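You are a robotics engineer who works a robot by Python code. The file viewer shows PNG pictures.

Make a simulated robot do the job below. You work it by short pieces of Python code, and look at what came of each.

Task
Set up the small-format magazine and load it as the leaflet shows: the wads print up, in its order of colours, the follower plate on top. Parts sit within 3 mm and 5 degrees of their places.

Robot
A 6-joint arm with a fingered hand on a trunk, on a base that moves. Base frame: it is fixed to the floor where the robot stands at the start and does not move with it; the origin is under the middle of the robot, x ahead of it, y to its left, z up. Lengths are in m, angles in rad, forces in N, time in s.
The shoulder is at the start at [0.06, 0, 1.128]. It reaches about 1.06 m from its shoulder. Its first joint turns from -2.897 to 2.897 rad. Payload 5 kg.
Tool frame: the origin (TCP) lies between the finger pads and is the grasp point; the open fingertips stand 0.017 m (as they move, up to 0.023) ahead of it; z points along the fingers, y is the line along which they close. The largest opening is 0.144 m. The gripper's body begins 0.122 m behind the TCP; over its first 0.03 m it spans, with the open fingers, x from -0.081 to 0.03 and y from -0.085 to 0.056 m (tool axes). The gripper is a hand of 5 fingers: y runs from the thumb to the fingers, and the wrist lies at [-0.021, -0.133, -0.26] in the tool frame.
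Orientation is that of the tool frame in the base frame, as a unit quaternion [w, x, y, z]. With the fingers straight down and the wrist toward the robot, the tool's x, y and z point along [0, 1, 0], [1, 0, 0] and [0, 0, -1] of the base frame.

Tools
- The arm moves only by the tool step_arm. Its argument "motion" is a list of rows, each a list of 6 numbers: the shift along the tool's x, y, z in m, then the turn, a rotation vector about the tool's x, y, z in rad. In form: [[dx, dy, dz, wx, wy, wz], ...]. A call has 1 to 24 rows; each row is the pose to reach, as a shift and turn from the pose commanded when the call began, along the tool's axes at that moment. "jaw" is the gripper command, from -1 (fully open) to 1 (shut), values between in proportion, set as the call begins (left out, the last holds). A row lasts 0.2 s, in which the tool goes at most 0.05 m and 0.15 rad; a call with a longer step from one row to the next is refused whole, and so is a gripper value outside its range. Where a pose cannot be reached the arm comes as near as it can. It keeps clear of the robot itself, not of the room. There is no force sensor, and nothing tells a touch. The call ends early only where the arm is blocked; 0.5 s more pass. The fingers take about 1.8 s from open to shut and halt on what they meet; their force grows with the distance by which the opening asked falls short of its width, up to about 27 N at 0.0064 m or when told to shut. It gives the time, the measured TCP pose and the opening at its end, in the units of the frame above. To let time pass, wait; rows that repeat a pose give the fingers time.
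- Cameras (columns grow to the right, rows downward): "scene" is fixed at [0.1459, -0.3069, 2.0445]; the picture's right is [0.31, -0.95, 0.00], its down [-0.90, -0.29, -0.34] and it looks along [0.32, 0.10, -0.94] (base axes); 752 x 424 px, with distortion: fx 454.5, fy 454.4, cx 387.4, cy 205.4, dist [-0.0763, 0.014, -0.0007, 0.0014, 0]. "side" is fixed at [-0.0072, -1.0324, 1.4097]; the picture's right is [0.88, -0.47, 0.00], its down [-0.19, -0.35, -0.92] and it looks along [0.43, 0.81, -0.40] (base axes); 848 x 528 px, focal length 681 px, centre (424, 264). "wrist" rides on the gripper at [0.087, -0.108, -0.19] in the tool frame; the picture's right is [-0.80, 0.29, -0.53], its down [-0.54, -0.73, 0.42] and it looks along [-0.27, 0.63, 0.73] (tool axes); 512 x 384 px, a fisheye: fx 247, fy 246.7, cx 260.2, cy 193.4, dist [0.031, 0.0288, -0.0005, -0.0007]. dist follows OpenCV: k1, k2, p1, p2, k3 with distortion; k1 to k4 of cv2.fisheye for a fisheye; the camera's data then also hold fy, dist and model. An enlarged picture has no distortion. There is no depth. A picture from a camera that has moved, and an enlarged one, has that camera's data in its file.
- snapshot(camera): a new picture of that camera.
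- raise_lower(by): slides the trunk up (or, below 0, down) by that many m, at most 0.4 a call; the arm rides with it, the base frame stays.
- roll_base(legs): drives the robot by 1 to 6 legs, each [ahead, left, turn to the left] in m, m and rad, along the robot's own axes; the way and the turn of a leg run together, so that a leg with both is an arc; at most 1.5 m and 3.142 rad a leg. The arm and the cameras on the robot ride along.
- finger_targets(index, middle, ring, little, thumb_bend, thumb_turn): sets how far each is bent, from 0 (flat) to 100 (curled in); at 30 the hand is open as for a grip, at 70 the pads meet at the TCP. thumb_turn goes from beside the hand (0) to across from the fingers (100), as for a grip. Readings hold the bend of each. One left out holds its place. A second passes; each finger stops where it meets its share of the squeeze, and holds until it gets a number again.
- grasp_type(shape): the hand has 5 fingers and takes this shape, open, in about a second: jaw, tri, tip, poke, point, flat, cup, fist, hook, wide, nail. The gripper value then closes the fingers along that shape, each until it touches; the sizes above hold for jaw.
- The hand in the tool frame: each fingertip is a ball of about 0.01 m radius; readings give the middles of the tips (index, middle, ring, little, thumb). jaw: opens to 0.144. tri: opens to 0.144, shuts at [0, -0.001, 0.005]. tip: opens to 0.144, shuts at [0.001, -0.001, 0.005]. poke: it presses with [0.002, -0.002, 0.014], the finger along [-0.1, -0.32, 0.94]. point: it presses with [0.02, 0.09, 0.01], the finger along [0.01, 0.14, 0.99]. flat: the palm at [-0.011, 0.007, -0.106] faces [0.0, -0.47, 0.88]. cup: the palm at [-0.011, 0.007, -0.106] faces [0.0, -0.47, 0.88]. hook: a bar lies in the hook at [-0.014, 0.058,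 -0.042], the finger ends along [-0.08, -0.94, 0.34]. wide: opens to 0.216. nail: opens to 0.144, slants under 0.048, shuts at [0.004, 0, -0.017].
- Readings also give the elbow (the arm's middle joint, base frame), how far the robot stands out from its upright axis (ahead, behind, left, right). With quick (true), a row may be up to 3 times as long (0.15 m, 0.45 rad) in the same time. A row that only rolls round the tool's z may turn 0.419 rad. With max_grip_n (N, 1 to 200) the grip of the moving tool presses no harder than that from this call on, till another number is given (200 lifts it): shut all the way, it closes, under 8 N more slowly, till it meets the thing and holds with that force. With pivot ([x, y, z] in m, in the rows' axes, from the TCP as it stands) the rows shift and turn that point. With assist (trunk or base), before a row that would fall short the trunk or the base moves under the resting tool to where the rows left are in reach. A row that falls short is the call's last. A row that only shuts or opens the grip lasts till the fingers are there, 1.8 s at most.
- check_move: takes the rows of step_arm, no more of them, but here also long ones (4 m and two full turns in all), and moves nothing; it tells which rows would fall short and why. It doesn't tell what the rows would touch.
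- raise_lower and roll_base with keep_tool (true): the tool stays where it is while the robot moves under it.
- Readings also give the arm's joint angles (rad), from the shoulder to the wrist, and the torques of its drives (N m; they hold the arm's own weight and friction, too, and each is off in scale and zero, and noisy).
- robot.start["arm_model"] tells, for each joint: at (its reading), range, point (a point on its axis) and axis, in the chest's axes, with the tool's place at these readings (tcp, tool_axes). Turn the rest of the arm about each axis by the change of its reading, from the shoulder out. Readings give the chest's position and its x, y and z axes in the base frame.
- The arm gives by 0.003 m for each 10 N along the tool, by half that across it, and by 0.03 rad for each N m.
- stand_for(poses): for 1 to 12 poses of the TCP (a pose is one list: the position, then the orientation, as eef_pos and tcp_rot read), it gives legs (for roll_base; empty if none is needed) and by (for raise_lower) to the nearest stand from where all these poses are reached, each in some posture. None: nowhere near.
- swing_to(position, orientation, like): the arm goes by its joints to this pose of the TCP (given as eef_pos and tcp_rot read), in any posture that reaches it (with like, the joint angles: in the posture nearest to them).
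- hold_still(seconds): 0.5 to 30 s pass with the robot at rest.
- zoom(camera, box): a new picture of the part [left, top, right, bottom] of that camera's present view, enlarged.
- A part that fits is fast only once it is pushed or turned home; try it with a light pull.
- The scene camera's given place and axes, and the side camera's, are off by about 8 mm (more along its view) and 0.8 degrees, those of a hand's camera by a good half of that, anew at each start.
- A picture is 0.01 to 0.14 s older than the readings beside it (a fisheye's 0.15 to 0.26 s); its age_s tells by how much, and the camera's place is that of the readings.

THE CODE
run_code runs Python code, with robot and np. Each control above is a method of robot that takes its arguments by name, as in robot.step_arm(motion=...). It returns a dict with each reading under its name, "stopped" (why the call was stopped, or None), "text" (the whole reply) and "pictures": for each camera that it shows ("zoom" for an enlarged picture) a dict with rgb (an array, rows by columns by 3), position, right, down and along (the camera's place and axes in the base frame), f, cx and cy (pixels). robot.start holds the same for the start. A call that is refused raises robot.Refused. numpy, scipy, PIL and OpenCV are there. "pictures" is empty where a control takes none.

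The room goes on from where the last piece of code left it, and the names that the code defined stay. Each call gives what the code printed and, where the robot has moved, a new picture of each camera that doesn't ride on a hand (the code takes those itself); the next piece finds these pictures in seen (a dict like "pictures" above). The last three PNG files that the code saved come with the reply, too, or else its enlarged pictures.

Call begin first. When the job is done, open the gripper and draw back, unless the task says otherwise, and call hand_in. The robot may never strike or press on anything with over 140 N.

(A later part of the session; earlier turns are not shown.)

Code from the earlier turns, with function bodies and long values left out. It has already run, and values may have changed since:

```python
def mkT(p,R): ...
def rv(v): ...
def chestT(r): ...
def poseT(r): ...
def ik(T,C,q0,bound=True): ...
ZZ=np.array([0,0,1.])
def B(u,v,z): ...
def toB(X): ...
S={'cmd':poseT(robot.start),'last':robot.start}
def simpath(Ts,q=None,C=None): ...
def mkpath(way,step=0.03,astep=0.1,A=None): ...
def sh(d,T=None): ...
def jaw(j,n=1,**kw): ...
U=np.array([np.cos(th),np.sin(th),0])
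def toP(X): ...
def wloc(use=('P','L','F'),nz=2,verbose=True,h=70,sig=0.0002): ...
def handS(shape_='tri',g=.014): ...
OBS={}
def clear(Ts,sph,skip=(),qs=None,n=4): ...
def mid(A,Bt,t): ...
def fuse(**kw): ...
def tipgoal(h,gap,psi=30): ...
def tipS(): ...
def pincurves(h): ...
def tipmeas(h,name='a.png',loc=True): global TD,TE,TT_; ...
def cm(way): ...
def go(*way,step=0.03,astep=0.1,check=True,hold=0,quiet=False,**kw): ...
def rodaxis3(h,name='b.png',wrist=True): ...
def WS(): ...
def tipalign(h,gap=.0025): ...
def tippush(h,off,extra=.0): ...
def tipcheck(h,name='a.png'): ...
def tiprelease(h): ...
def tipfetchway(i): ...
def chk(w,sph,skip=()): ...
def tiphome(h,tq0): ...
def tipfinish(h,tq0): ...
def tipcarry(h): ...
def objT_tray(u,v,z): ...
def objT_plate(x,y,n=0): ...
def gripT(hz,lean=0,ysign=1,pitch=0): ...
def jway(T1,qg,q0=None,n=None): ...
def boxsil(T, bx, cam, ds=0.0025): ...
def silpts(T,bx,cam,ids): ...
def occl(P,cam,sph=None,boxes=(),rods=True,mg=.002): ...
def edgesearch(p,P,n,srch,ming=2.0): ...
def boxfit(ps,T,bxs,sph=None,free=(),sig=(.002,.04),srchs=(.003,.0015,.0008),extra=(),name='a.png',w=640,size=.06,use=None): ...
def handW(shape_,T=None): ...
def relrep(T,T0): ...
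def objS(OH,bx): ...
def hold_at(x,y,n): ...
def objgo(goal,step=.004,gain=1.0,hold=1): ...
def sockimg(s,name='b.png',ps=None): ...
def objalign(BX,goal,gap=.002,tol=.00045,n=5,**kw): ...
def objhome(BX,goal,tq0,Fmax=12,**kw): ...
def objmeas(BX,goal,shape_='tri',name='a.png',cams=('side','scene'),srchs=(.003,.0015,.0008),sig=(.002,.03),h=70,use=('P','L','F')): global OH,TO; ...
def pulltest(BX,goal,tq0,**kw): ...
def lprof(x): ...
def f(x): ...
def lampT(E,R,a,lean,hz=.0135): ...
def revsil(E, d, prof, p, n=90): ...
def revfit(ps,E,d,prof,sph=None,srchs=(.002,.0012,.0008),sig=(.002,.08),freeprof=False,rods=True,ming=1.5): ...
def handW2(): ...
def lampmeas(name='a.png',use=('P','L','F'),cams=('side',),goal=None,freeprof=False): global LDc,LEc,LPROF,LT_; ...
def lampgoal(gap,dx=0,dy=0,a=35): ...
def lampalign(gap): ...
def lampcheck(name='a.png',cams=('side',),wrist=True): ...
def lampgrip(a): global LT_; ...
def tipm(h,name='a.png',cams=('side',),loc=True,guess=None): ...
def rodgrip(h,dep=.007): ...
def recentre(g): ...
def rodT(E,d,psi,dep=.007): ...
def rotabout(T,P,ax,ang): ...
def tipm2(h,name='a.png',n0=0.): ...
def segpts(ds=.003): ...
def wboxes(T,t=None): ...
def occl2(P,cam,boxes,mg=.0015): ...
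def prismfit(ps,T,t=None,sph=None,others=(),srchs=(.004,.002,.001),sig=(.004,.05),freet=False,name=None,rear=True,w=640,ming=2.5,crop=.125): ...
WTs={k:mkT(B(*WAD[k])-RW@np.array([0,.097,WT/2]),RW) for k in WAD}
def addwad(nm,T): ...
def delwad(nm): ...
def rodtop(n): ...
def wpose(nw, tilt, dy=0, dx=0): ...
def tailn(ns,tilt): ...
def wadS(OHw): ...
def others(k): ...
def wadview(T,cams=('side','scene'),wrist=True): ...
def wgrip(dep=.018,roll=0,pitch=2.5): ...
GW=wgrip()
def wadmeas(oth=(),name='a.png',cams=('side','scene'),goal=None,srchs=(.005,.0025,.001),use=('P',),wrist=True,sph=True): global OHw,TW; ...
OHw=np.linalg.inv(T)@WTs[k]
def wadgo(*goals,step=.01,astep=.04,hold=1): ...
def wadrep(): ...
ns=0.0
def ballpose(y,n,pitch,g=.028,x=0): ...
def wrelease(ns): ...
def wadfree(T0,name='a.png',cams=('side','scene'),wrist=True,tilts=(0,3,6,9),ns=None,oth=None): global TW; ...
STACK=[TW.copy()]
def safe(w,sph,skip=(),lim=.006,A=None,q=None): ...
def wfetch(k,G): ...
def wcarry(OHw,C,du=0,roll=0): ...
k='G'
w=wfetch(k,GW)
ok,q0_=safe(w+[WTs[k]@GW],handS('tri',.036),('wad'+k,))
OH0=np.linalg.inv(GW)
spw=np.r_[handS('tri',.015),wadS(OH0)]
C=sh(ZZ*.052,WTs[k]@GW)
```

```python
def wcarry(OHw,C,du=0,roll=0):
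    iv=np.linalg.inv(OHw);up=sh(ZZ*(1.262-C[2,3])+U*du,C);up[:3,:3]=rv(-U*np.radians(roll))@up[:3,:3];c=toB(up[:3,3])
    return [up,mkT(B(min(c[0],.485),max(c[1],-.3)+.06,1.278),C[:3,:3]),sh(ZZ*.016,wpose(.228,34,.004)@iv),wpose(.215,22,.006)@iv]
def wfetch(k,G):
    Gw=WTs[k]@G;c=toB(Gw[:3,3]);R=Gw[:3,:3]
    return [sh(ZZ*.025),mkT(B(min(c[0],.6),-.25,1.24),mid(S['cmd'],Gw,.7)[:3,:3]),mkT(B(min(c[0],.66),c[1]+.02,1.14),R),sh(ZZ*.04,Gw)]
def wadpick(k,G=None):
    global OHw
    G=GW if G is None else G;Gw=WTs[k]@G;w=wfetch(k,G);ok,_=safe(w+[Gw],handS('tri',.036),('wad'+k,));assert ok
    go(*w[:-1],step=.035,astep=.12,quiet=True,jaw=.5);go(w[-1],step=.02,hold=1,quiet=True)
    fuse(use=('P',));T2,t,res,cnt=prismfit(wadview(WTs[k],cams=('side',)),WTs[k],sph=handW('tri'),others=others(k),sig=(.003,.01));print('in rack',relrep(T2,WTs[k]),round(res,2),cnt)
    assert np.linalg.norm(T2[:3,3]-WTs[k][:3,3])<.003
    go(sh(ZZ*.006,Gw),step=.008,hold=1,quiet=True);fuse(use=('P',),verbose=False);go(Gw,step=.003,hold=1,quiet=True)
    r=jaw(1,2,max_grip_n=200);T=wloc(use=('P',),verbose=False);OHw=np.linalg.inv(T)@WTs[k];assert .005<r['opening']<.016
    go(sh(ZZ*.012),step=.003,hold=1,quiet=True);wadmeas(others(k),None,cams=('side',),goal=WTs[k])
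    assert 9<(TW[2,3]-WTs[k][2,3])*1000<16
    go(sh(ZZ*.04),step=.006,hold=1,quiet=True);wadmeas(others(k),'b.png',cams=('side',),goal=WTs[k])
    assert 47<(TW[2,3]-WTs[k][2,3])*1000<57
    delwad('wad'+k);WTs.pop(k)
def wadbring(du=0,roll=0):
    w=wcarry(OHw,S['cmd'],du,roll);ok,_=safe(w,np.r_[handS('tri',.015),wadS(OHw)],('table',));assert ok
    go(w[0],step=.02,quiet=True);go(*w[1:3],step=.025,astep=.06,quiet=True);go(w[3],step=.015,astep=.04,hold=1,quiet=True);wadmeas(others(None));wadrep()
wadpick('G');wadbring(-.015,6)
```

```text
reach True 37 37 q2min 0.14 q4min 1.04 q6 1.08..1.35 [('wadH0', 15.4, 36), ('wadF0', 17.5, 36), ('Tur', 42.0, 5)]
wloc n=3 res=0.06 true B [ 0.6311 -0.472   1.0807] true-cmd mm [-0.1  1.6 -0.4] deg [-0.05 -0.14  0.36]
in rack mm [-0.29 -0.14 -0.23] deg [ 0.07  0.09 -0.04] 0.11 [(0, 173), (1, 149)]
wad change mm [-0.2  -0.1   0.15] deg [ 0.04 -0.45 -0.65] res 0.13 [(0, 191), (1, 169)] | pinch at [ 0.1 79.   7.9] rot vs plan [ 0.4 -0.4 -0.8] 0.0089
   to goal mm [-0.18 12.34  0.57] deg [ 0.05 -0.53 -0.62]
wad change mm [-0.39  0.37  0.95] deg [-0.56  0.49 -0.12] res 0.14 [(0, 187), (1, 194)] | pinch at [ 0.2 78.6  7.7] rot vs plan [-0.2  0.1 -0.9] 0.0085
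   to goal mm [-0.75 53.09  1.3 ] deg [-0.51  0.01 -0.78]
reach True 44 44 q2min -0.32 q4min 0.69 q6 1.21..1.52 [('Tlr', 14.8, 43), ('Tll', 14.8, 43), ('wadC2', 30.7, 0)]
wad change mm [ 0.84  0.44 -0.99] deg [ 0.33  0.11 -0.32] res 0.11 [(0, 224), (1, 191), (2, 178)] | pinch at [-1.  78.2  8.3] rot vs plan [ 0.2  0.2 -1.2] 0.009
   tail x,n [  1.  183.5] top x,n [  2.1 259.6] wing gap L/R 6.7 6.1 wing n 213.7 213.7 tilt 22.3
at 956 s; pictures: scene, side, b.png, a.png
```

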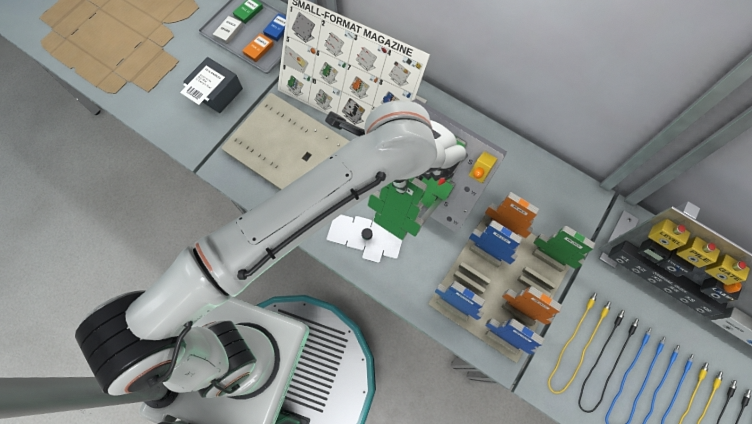

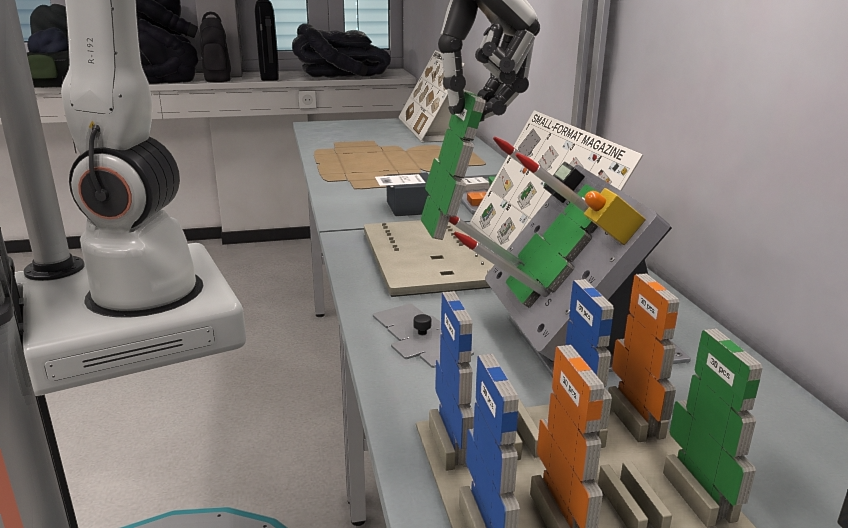

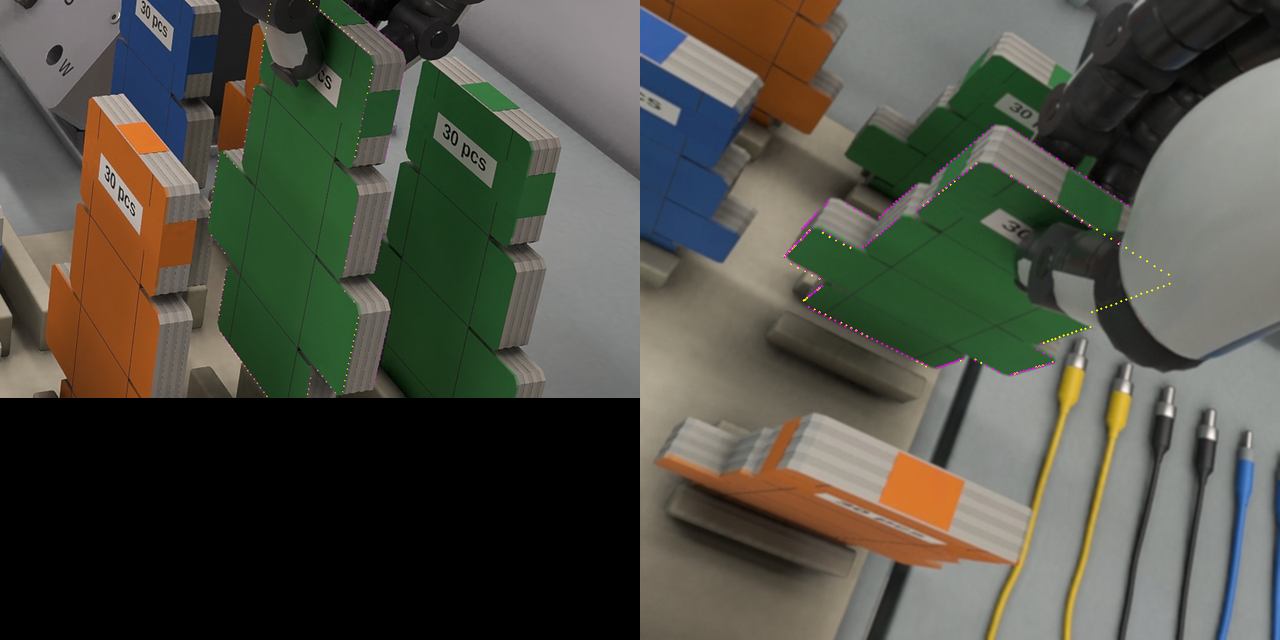

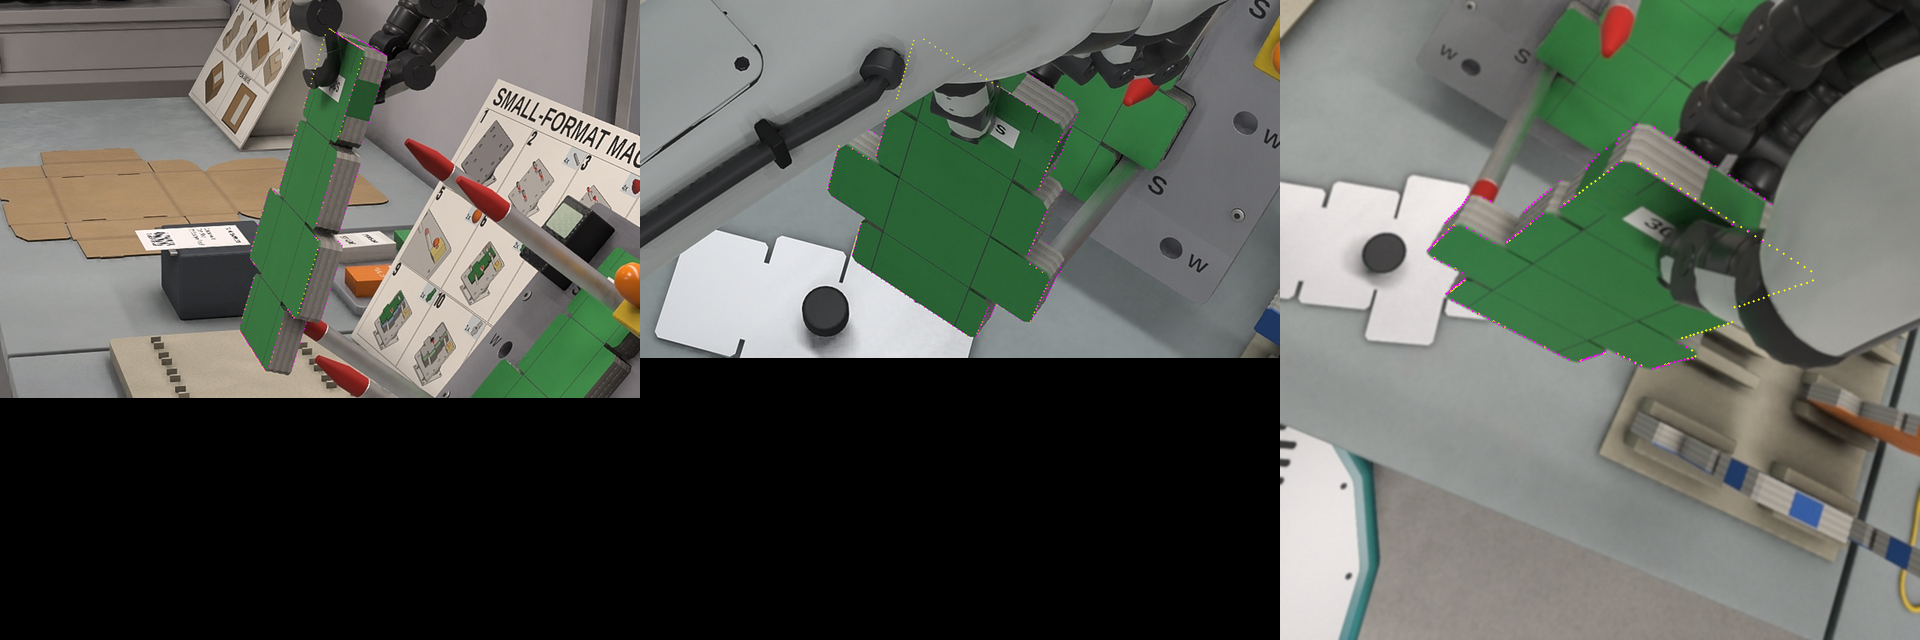

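```python
def wadchk(lim=1.8):
    P=lambda x,y,z:toP(TW[:3,3]+TW[:3,:3]@np.array([x,y,z]))*1000
    assert abs(P(0,-.1033,0)[0])<lim+1 and abs(P(0,.097,0)[0])<lim+1.5,'off centre'
def wadin(ns):
    wadgo(wpose(.187,22,.005));wadmeas(others(None),None);wadrep();wadchk()
    if tailn(ns,20)+.008<.11: wadgo(wpose(.125,22,.004,.0002),step=.008);wadmeas(others(None),None);wadrep();wadchk()
    wadgo(wpose(tailn(ns,20)+.008,20,.003),step=.008);wadmeas(others(None),None);wadrep();wadchk()
    wadgo(wpose(tailn(ns,17)+.001,17,.0005,.0),step=.003,astep=.02);wadmeas(others(None),'b.png');wadrep();wadchk()
def wrelease(ns):
    dy=rodtop(ns+.015)+.0602
    return [ballpose(.083+dy,ns+.033,9),ballpose(.091+dy,ns+.021,-3),ballpose(.103+dy,max(ns+.015,.018),-5),ballpose(.119+dy,max(ns+.008,.018),-5),ballpose(.15,ns+.04,0)]
def wadout(ns):
    w=wrelease(ns);ok,_=safe(w,handS('tri',.03),lim=.002);assert ok
    jaw(.61,2);fuse(use=('P',),verbose=False)
    go(*w[:4],step=.0035,astep=.035,quiet=True);go(w[4],ballpose(.15,max(.13,ns+.06),10),step=.015,hold=1,quiet=True)
    wadfree(objT_plate(0,0,ns),ns=ns,tilts=(0,2));print('==> wad',len(STACK)+1,relrep(TW,objT_plate(0,0,ns)))
    addwad('stk%d'%len(STACK),TW);STACK.append(TW.copy())
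ns=.0155;wadin(ns);wadout(ns)
```

```text
wad change mm [-0.02 -0.15  0.08] deg [0.07 0.03 0.  ] res 0.10 [(0, 210), (1, 192), (2, 175)] | pinch at [-1.  78.3  8.1] rot vs plan [ 0.2  0.3 -1.2] 0.009
   tail x,n [  0.4 156.5] top x,n [  0.1 231.8] wing gap L/R 5.3 5.6 wing n 186.8 186.4 tilt 22.1
wad change mm [-0.91 -0.02 -0.31] deg [ 0.56  1.2  -0.15] res 0.10 [(0, 202), (1, 180), (2, 154)] | pinch at [-0.5 78.4  7.6] rot vs plan [ 0.8  1.5 -1.4] 0.0085
   tail x,n [-0.9 94.4] top x,n [ -0.2 170.6] wing gap L/R 3.8 4.2 wing n 125.6 123.7 tilt 22.4
wad change mm [-0.06 -0.19 -0.47] deg [ 0.24 -0.24  0.  ] res 0.10 [(0, 200), (1, 161), (2, 110)] | pinch at [-0.4 78.6  7.8] rot vs plan [ 1.   1.2 -1.4] 0.0085
   tail x,n [ 1.2 21.5] top x,n [ 0.6 91.1] wing gap L/R 2.7 2.8 wing n 50.2 50.8 tilt 20.4
wad change mm [ 0.38  0.35 -0.32] deg [ 0.46 -0.21  0.39] res 0.10 [(0, 193), (1, 158), (2, 112)] | pinch at [-0.2 78.4  7.5] rot vs plan [ 1.5  1.  -1. ] 0.0078
   tail x,n [ 0.1 16.5] top x,n [-0.9 76. ] wing gap L/R 0.4 0.8 wing n 43.5 43.8 tilt 17.3
reach True 15 15 q2min 0.19 q4min 1.33 q6 0.64..1.26 [('stk00', 3.9, 8), ('plate', 11.6, 10), ('Rul', 19.4, 0)]
res 0.10 [(0, 165), (1, 154), (2, 88)]
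   tail x,n [-1.4 14.8] top x,n [-0.5 15.4] wing gap L/R 0.4 -0.0 wing n 29.9 29.9 tilt 0.2
==> wad 2 mm [-0.94 -0.73 -0.38] deg [ 0.18  0.   -0.24]
at 976 s; pictures: scene, side, b.png, a.png
```

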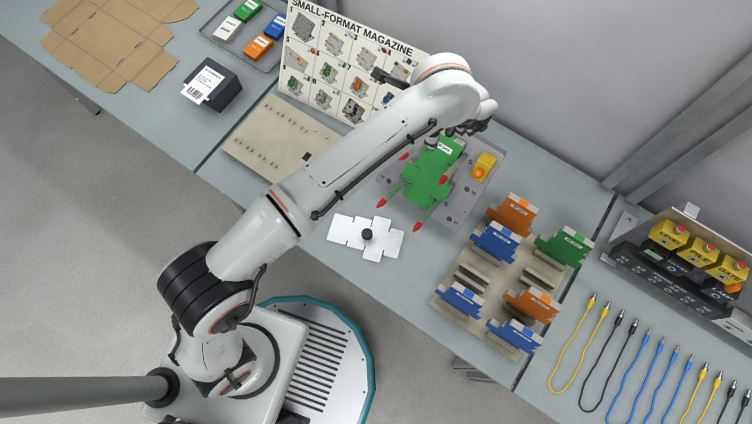

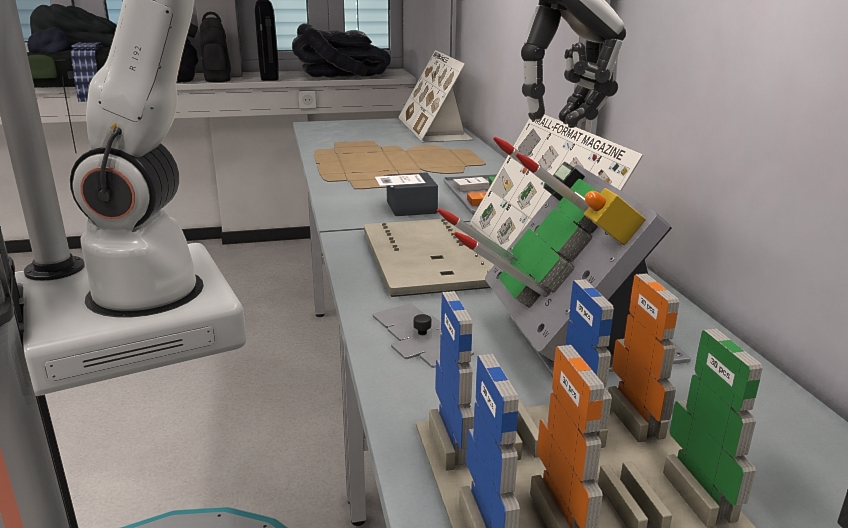

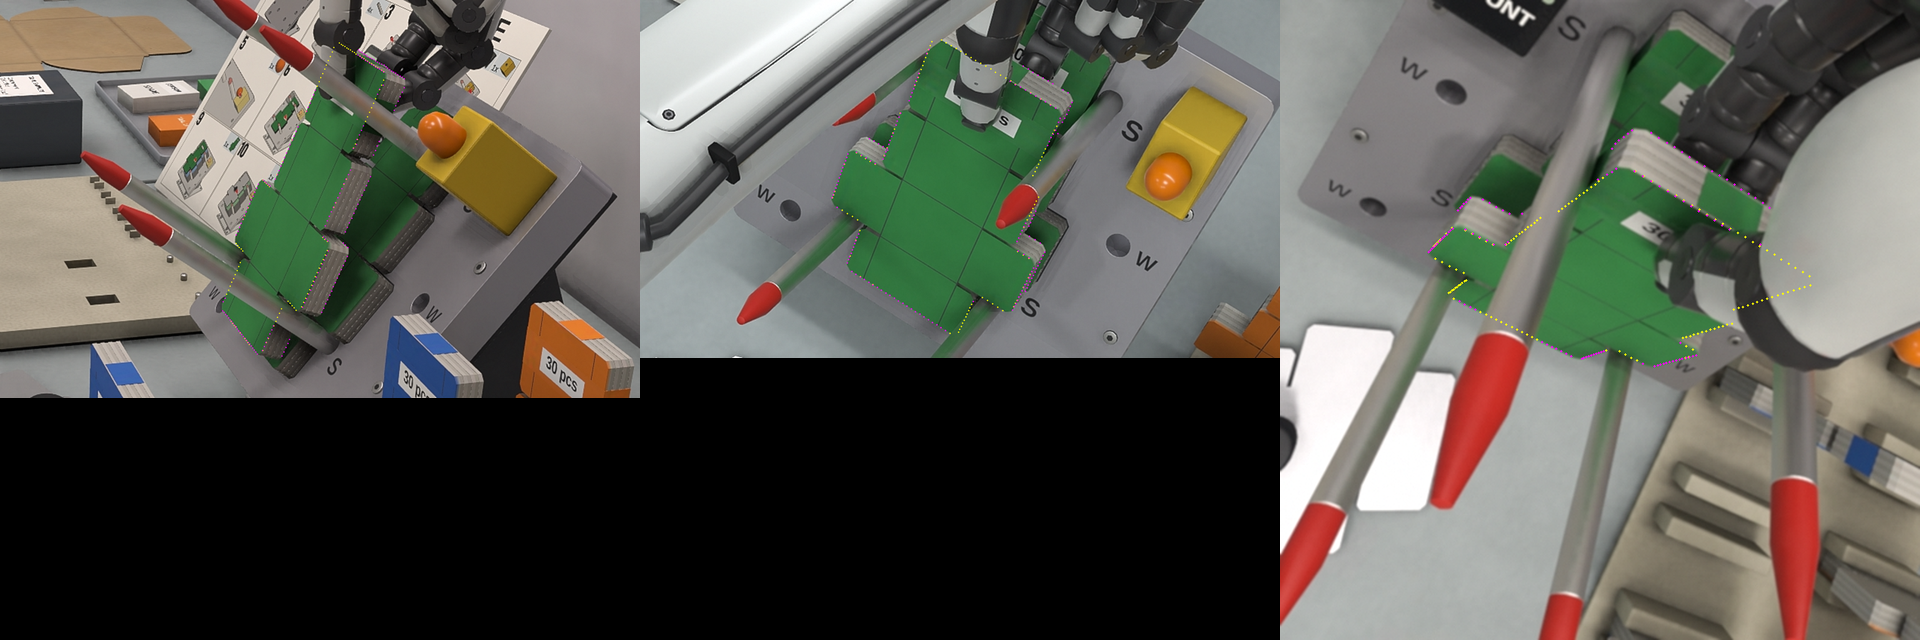

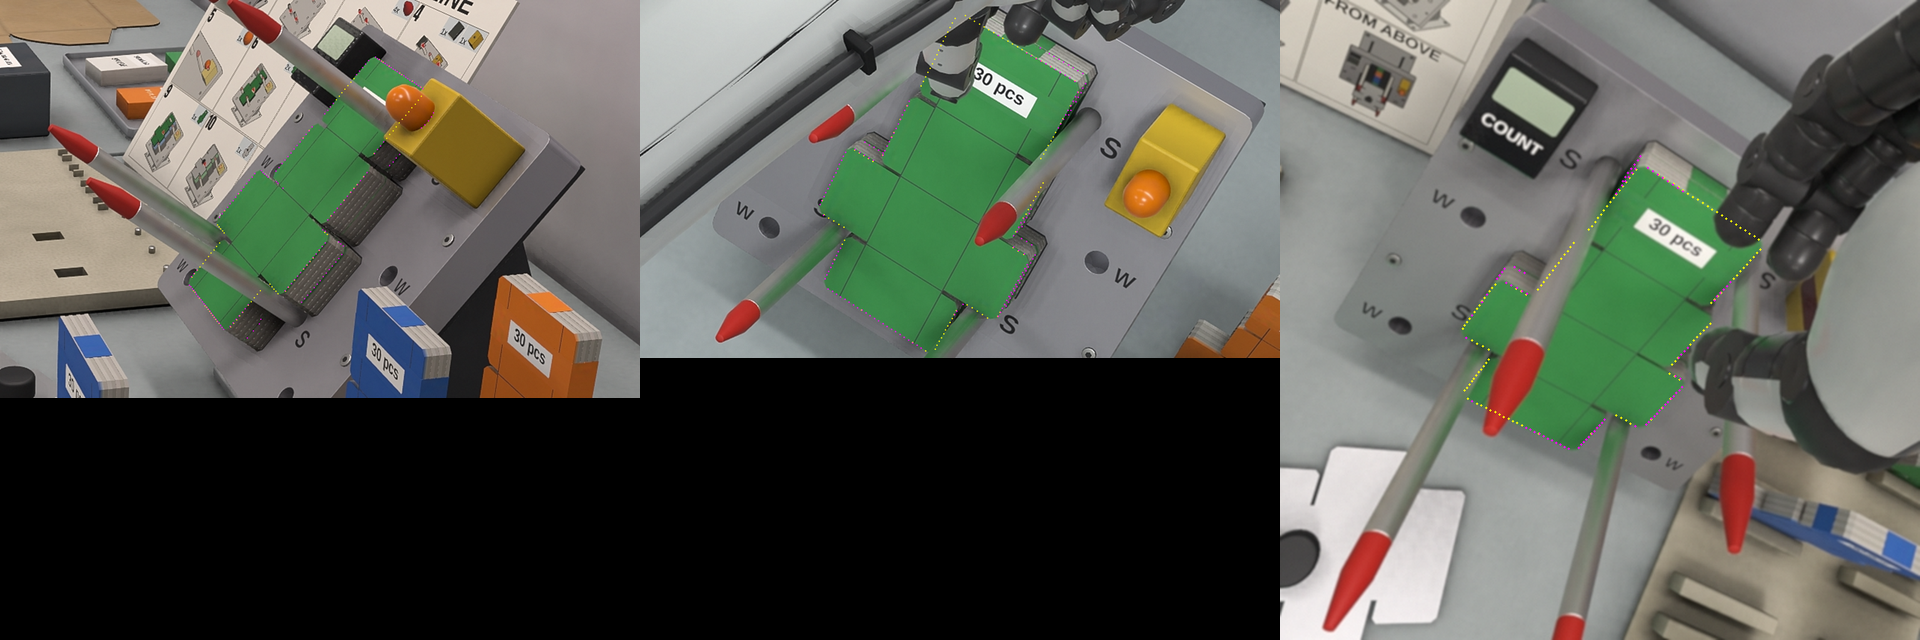

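```python
import inspect
p=robot.snapshot(camera='side')['pictures']['side']; from PIL import Image
Image.fromarray(p['rgb']).save('a.png')
p=robot.snapshot(camera='scene')['pictures']['scene']
Image.fromarray(p['rgb']).resize((1504,848),Image.LANCZOS).save('b.png')
print(list(OBS.keys()))
```

```text
['table', 'wall', 'tray', 'plate', 'stand', 'leaflet', 'printer', 'knob', 'Rlr', 'Rll', 'Rur', 'Rul', 'Tlr', 'Tll', 'Tul', 'Tur', 'yellowP', 'counterP', 'lampP', 'wadA0', 'wadA1', 'wadA2', 'wadA3', 'wadC0', 'wadC1', 'wadC2', 'wadC3', 'wadD0', 'wadD1', 'wadD2', 'wadD3', 'wadE0', 'wadE1', 'wadE2', 'wadE3', 'wadF0', 'wadF1', 'wadF2', 'wadF3', 'wadH0', 'wadH1', 'wadH2', 'wadH3', 'stk00', 'stk01', 'stk02', 'stk03', 'stk10', 'stk11', 'stk12', 'stk13']
at 976 s; pictures: a.png, b.png
```

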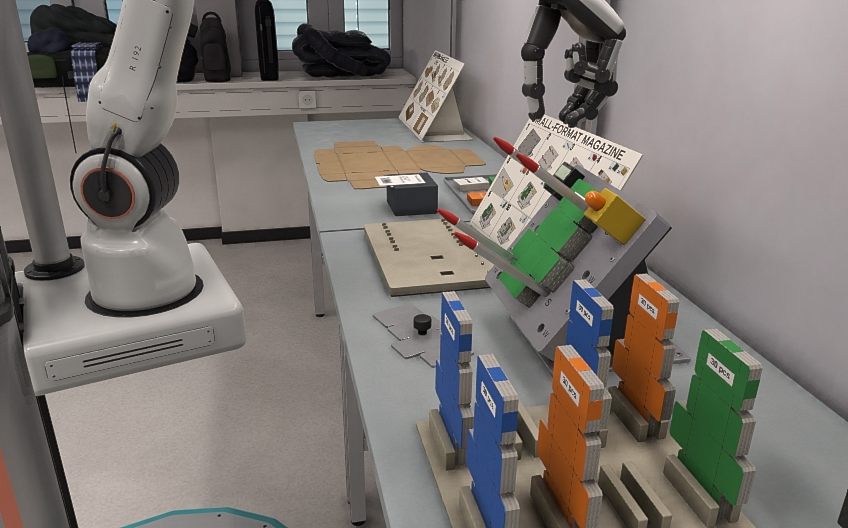

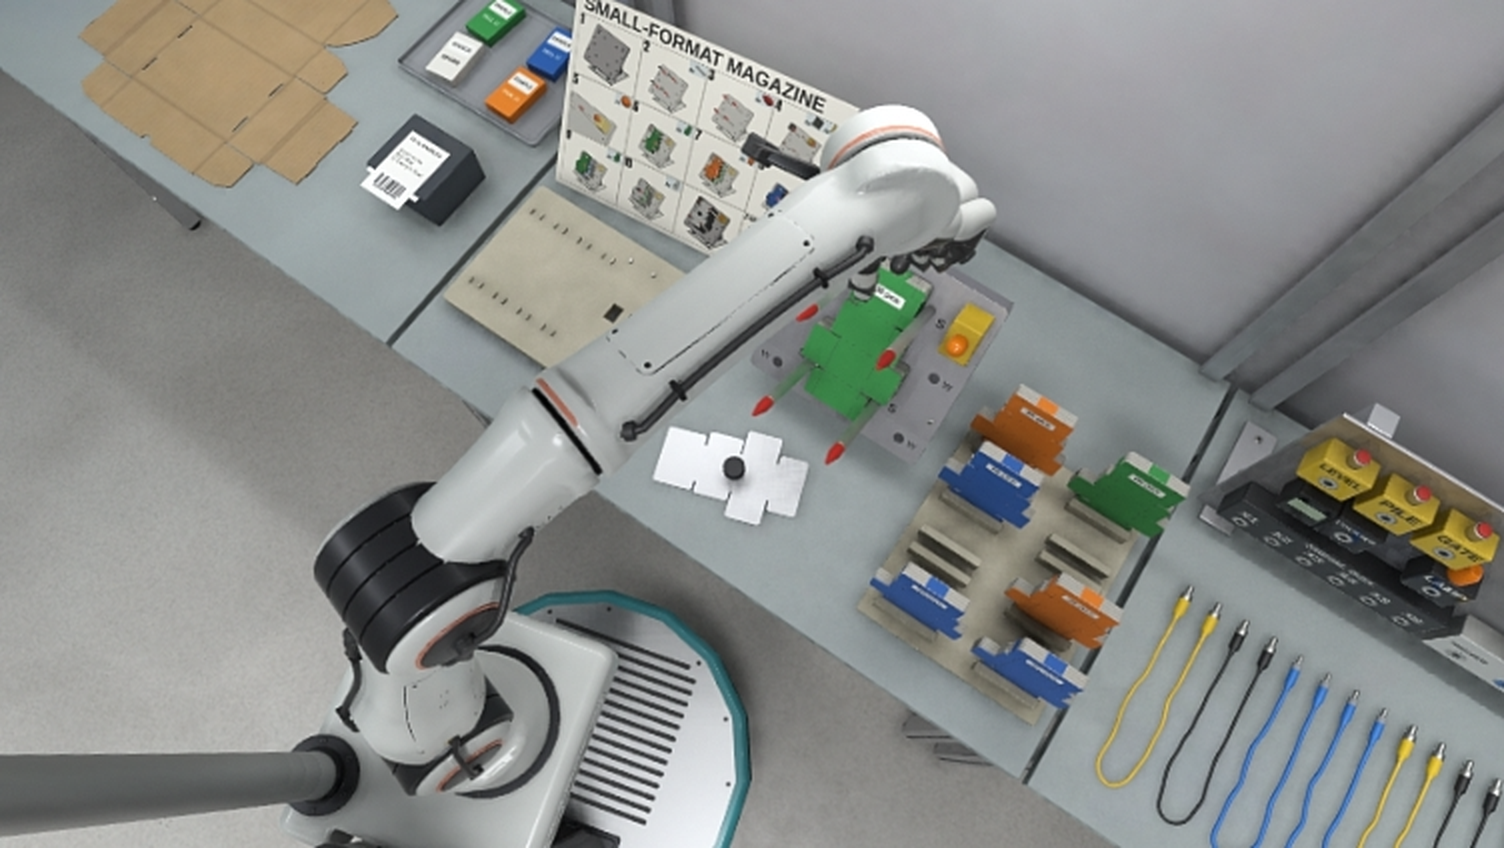

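```python
wadpick('F')
```

```text
reach True 39 39 q2min 0.03 q4min 1.24 q6 1.07..1.42 [('wadE0', 17.6, 38), ('Tur', 51.3, 6), ('wadE1', 53.2, 38)]
wloc n=5 res=0.11 true B [ 0.5469 -0.4728  1.0812] true-cmd mm [0.6 0.6 0.2] deg [-0.14 -0.01  0.18]
in rack mm [0.48 0.43 0.28] deg [ 0.13  0.06 -0.07] 0.11 [(0, 174), (1, 146)]
wad change mm [-0.59  0.18 -0.06] deg [-0.16 -0.5  -0.74] res 0.12 [(0, 160), (1, 172)] | pinch at [-1.  78.3  8.3] rot vs plan [-0.3 -0.6 -0.6] 0.0085
   to goal mm [-0.82 13.16 -0.11] deg [-0.19 -0.51 -0.75]
wad change mm [-0.16 -0.    0.5 ] deg [-0.33 -0.09 -0.1 ] res 0.12 [(0, 179), (1, 193)] | pinch at [-0.9 78.2  8.3] rot vs plan [-0.6 -0.7 -0.7] 0.0085
   to goal mm [-0.5  53.3  -0.07] deg [-0.53 -0.59 -0.89]
at 991 s; pictures: scene, side, b.png
```

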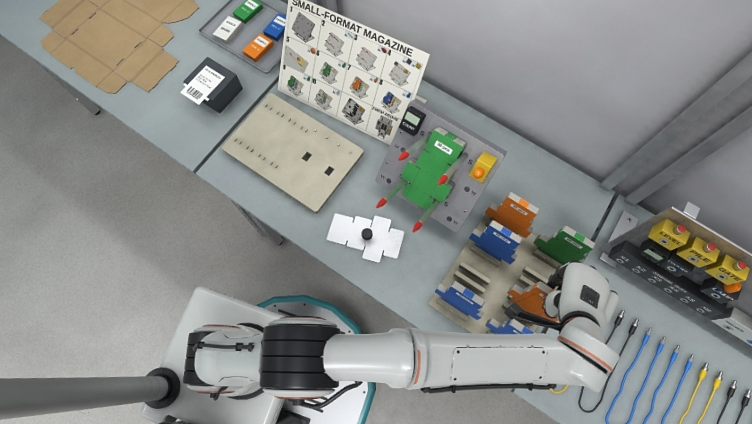

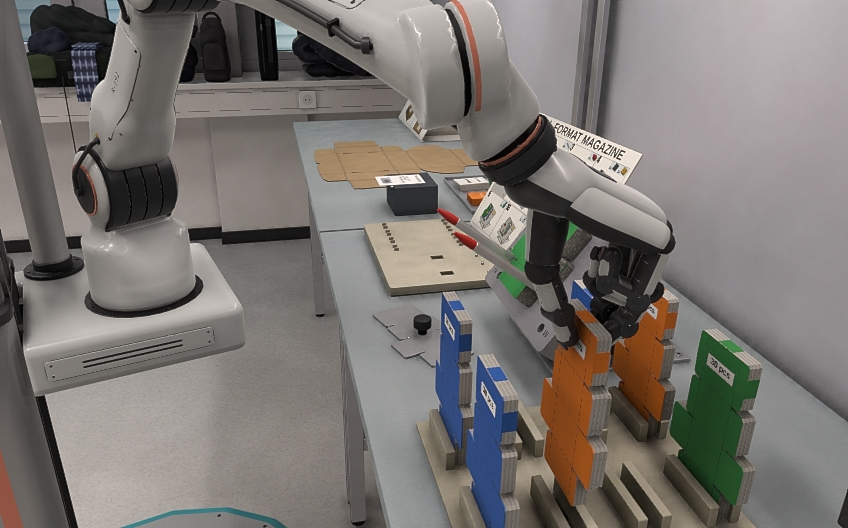

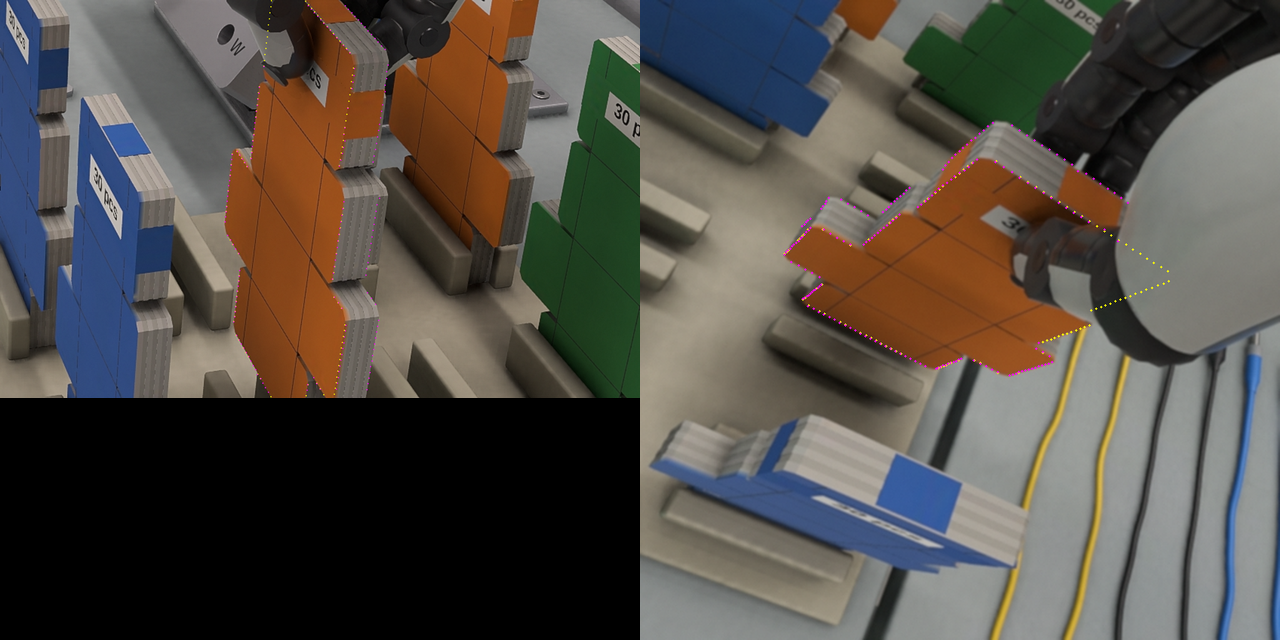

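```python
z=robot.zoom(camera='scene',box=[275,0,435,150])['pictures']['zoom'];Image.fromarray(z['rgb']).save('c.png')
wadbring()
```

```text
reach True 43 43 q2min -0.33 q4min 0.87 q6 1.20..1.60 [('Tlr', 14.8, 42), ('Tll', 14.8, 42), ('Rlr', 35.8, 42)]
wad change mm [-1.43  0.12 -0.46] deg [ 0.23  1.37 -0.87] res 0.10 [(0, 230), (1, 174), (2, 192)] | pinch at [-0.9 78.1  8.4] rot vs plan [-0.4  0.7 -1.6] 0.0079
   tail x,n [ -4.5 185. ] top x,n [ -0.5 261.7] wing gap L/R 6.7 5.8 wing n 216.9 213.8 tilt 22.5
at 1000 s; pictures: scene, side, c.png, a.png
```

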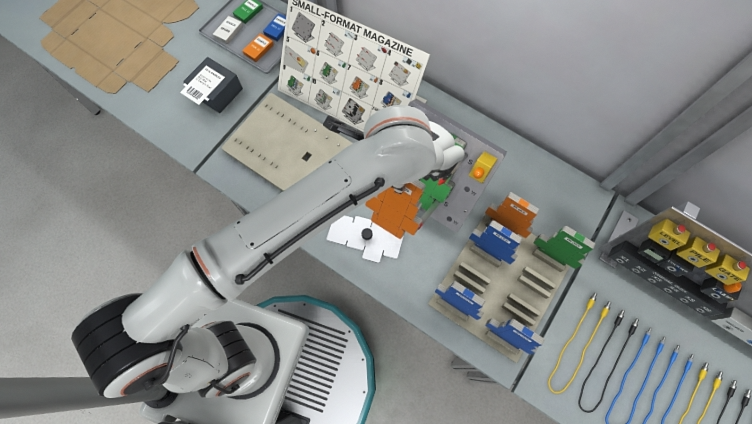

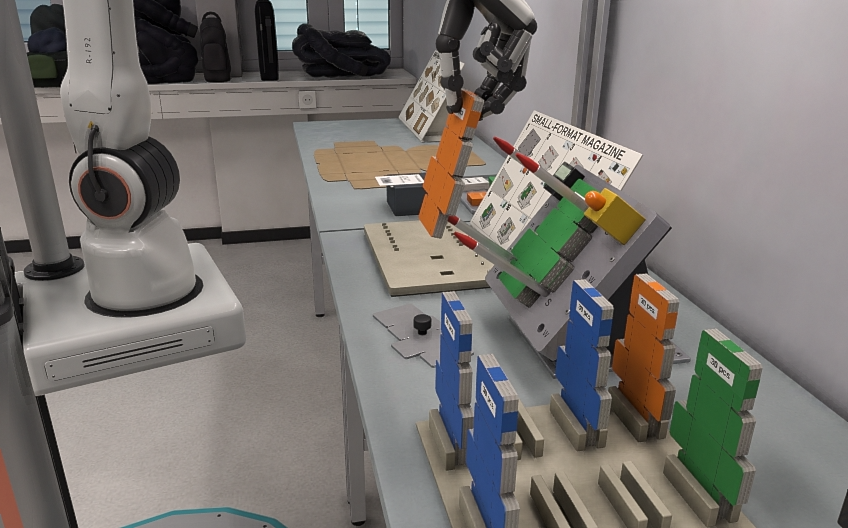

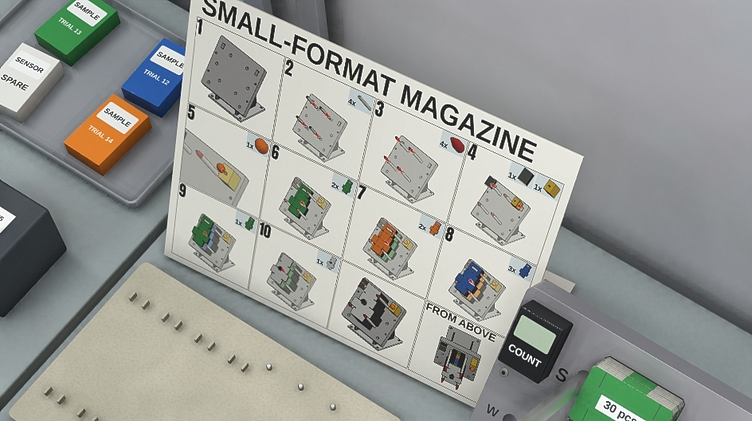

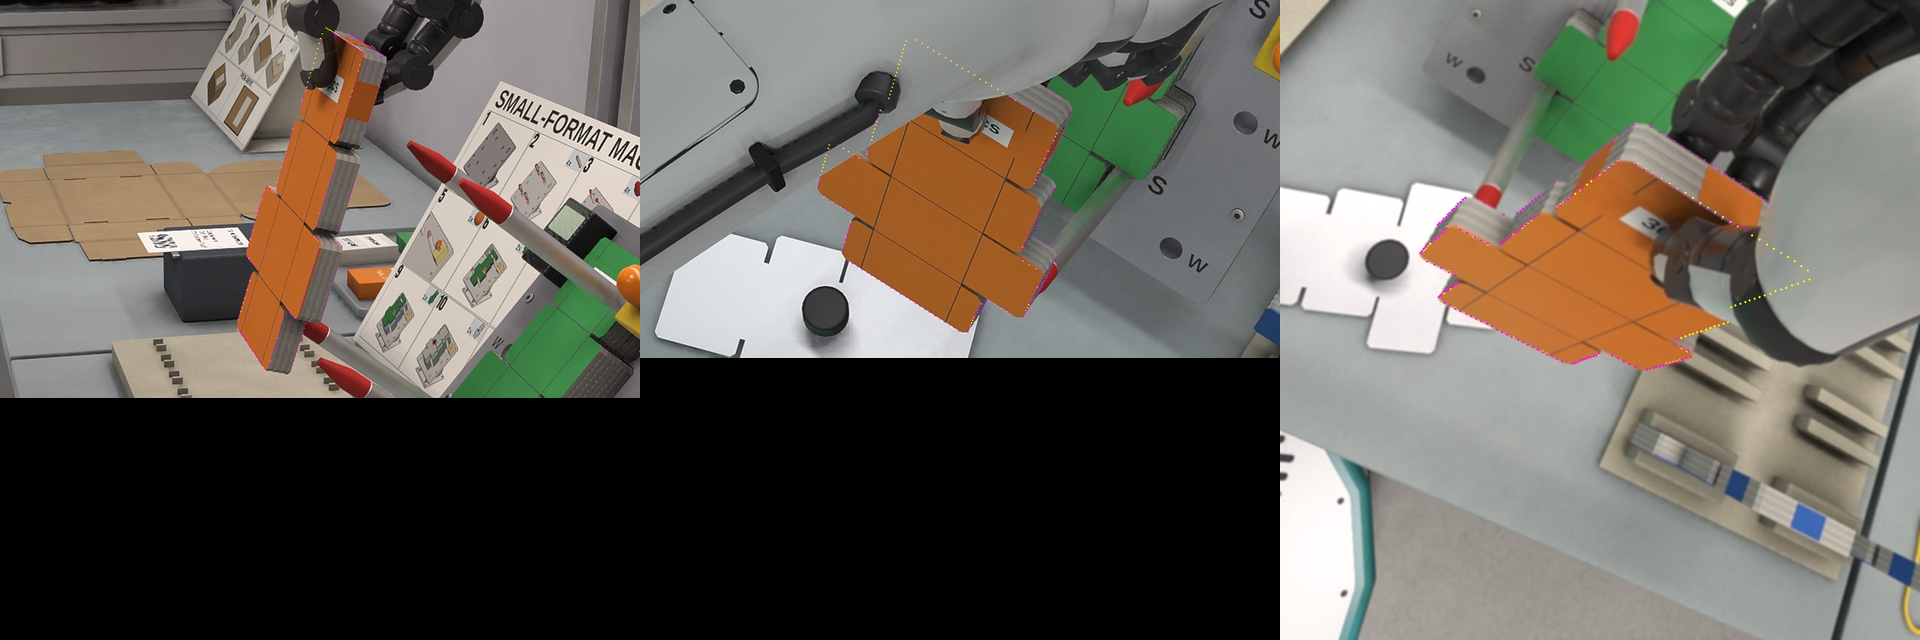

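```python
ns=.030;wadin(ns)
```

```text
wad change mm [-0.26  0.16  0.24] deg [ 0.11 -0.02 -0.11] res 0.10 [(0, 222), (1, 200), (2, 186)] | pinch at [-0.8 78.   8. ] rot vs plan [-0.3  0.7 -1.7] 0.0079
   tail x,n [ -0.6 157.4] top x,n [ -1.1 232.4] wing gap L/R 5.2 5.5 wing n 187.5 187.4 tilt 22.0
wad change mm [-0.49 -0.05 -1.  ] deg [ 0.57  0.28 -0.6 ] res 0.09 [(0, 204), (1, 182), (2, 158)] | pinch at [-1.1 78.1  8.3] rot vs plan [ 0.3  0.9 -2.3] 0.0084
   tail x,n [-0.4 93.3] top x,n [  1.  170.3] wing gap L/R 5.0 4.6 wing n 124.2 123.4 tilt 22.6
wad change mm [ 1.35  0.39 -0.53] deg [ 0.58 -1.17  0.65] res 0.10 [(0, 202), (1, 160), (2, 122)] | pinch at [-1.4 77.9  8. ] rot vs plan [ 0.8 -0.2 -1.6] 0.0084
   tail x,n [ 2.3 36. ] top x,n [  0.1 106.6] wing gap L/R 3.5 3.6 wing n 63.8 66.6 tilt 20.6
wad change mm [ 0.2  -0.1   0.43] deg [-0.23  2.01  0.5 ] res 0.10 [(0, 197), (1, 167), (2, 114)] | pinch at [-1.2 77.9  7.9] rot vs plan [ 0.6  1.8 -1.1] 0.0079
   tail x,n [ 1.1 31.5] top x,n [-0.3 89.3] wing gap L/R -0.2 1.4 wing n 59.9 56.7 tilt 16.8
at 1010 s; pictures: scene, side, b.png
```

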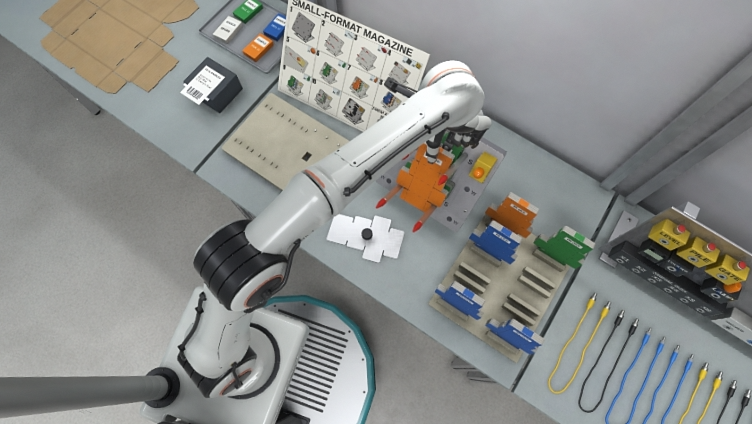

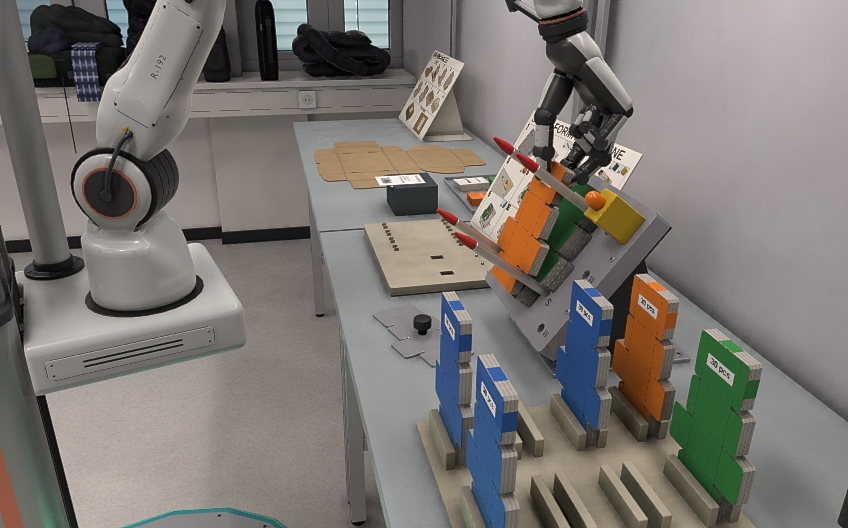

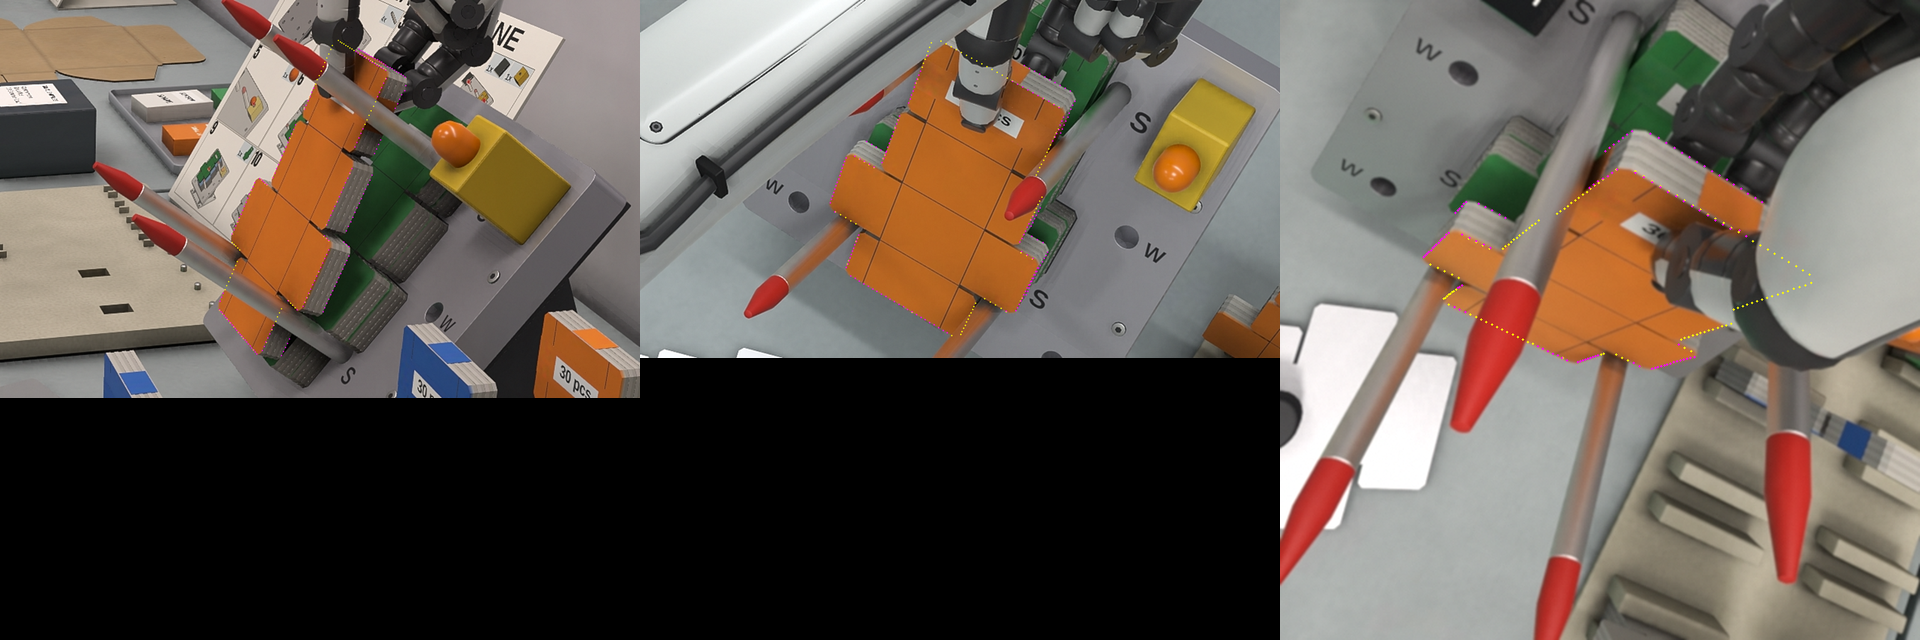

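```python
wadout(ns)
```

```text
reach True 15 15 q2min 0.15 q4min 1.36 q6 0.66..1.27 [('stk10', 3.6, 8), ('stk00', 17.1, 9), ('Rul', 20.0, 0)]
res 0.10 [(0, 161), (1, 158), (2, 124)]
   tail x,n [-0.8 29.8] top x,n [-0.4 30.5] wing gap L/R 0.1 -0.1 wing n 44.9 45.0 tilt 0.2
==> wad 3 mm [-0.58 -1.24  0.18] deg [ 0.19 -0.05 -0.11]
at 1019 s; pictures: scene, side, a.png
```

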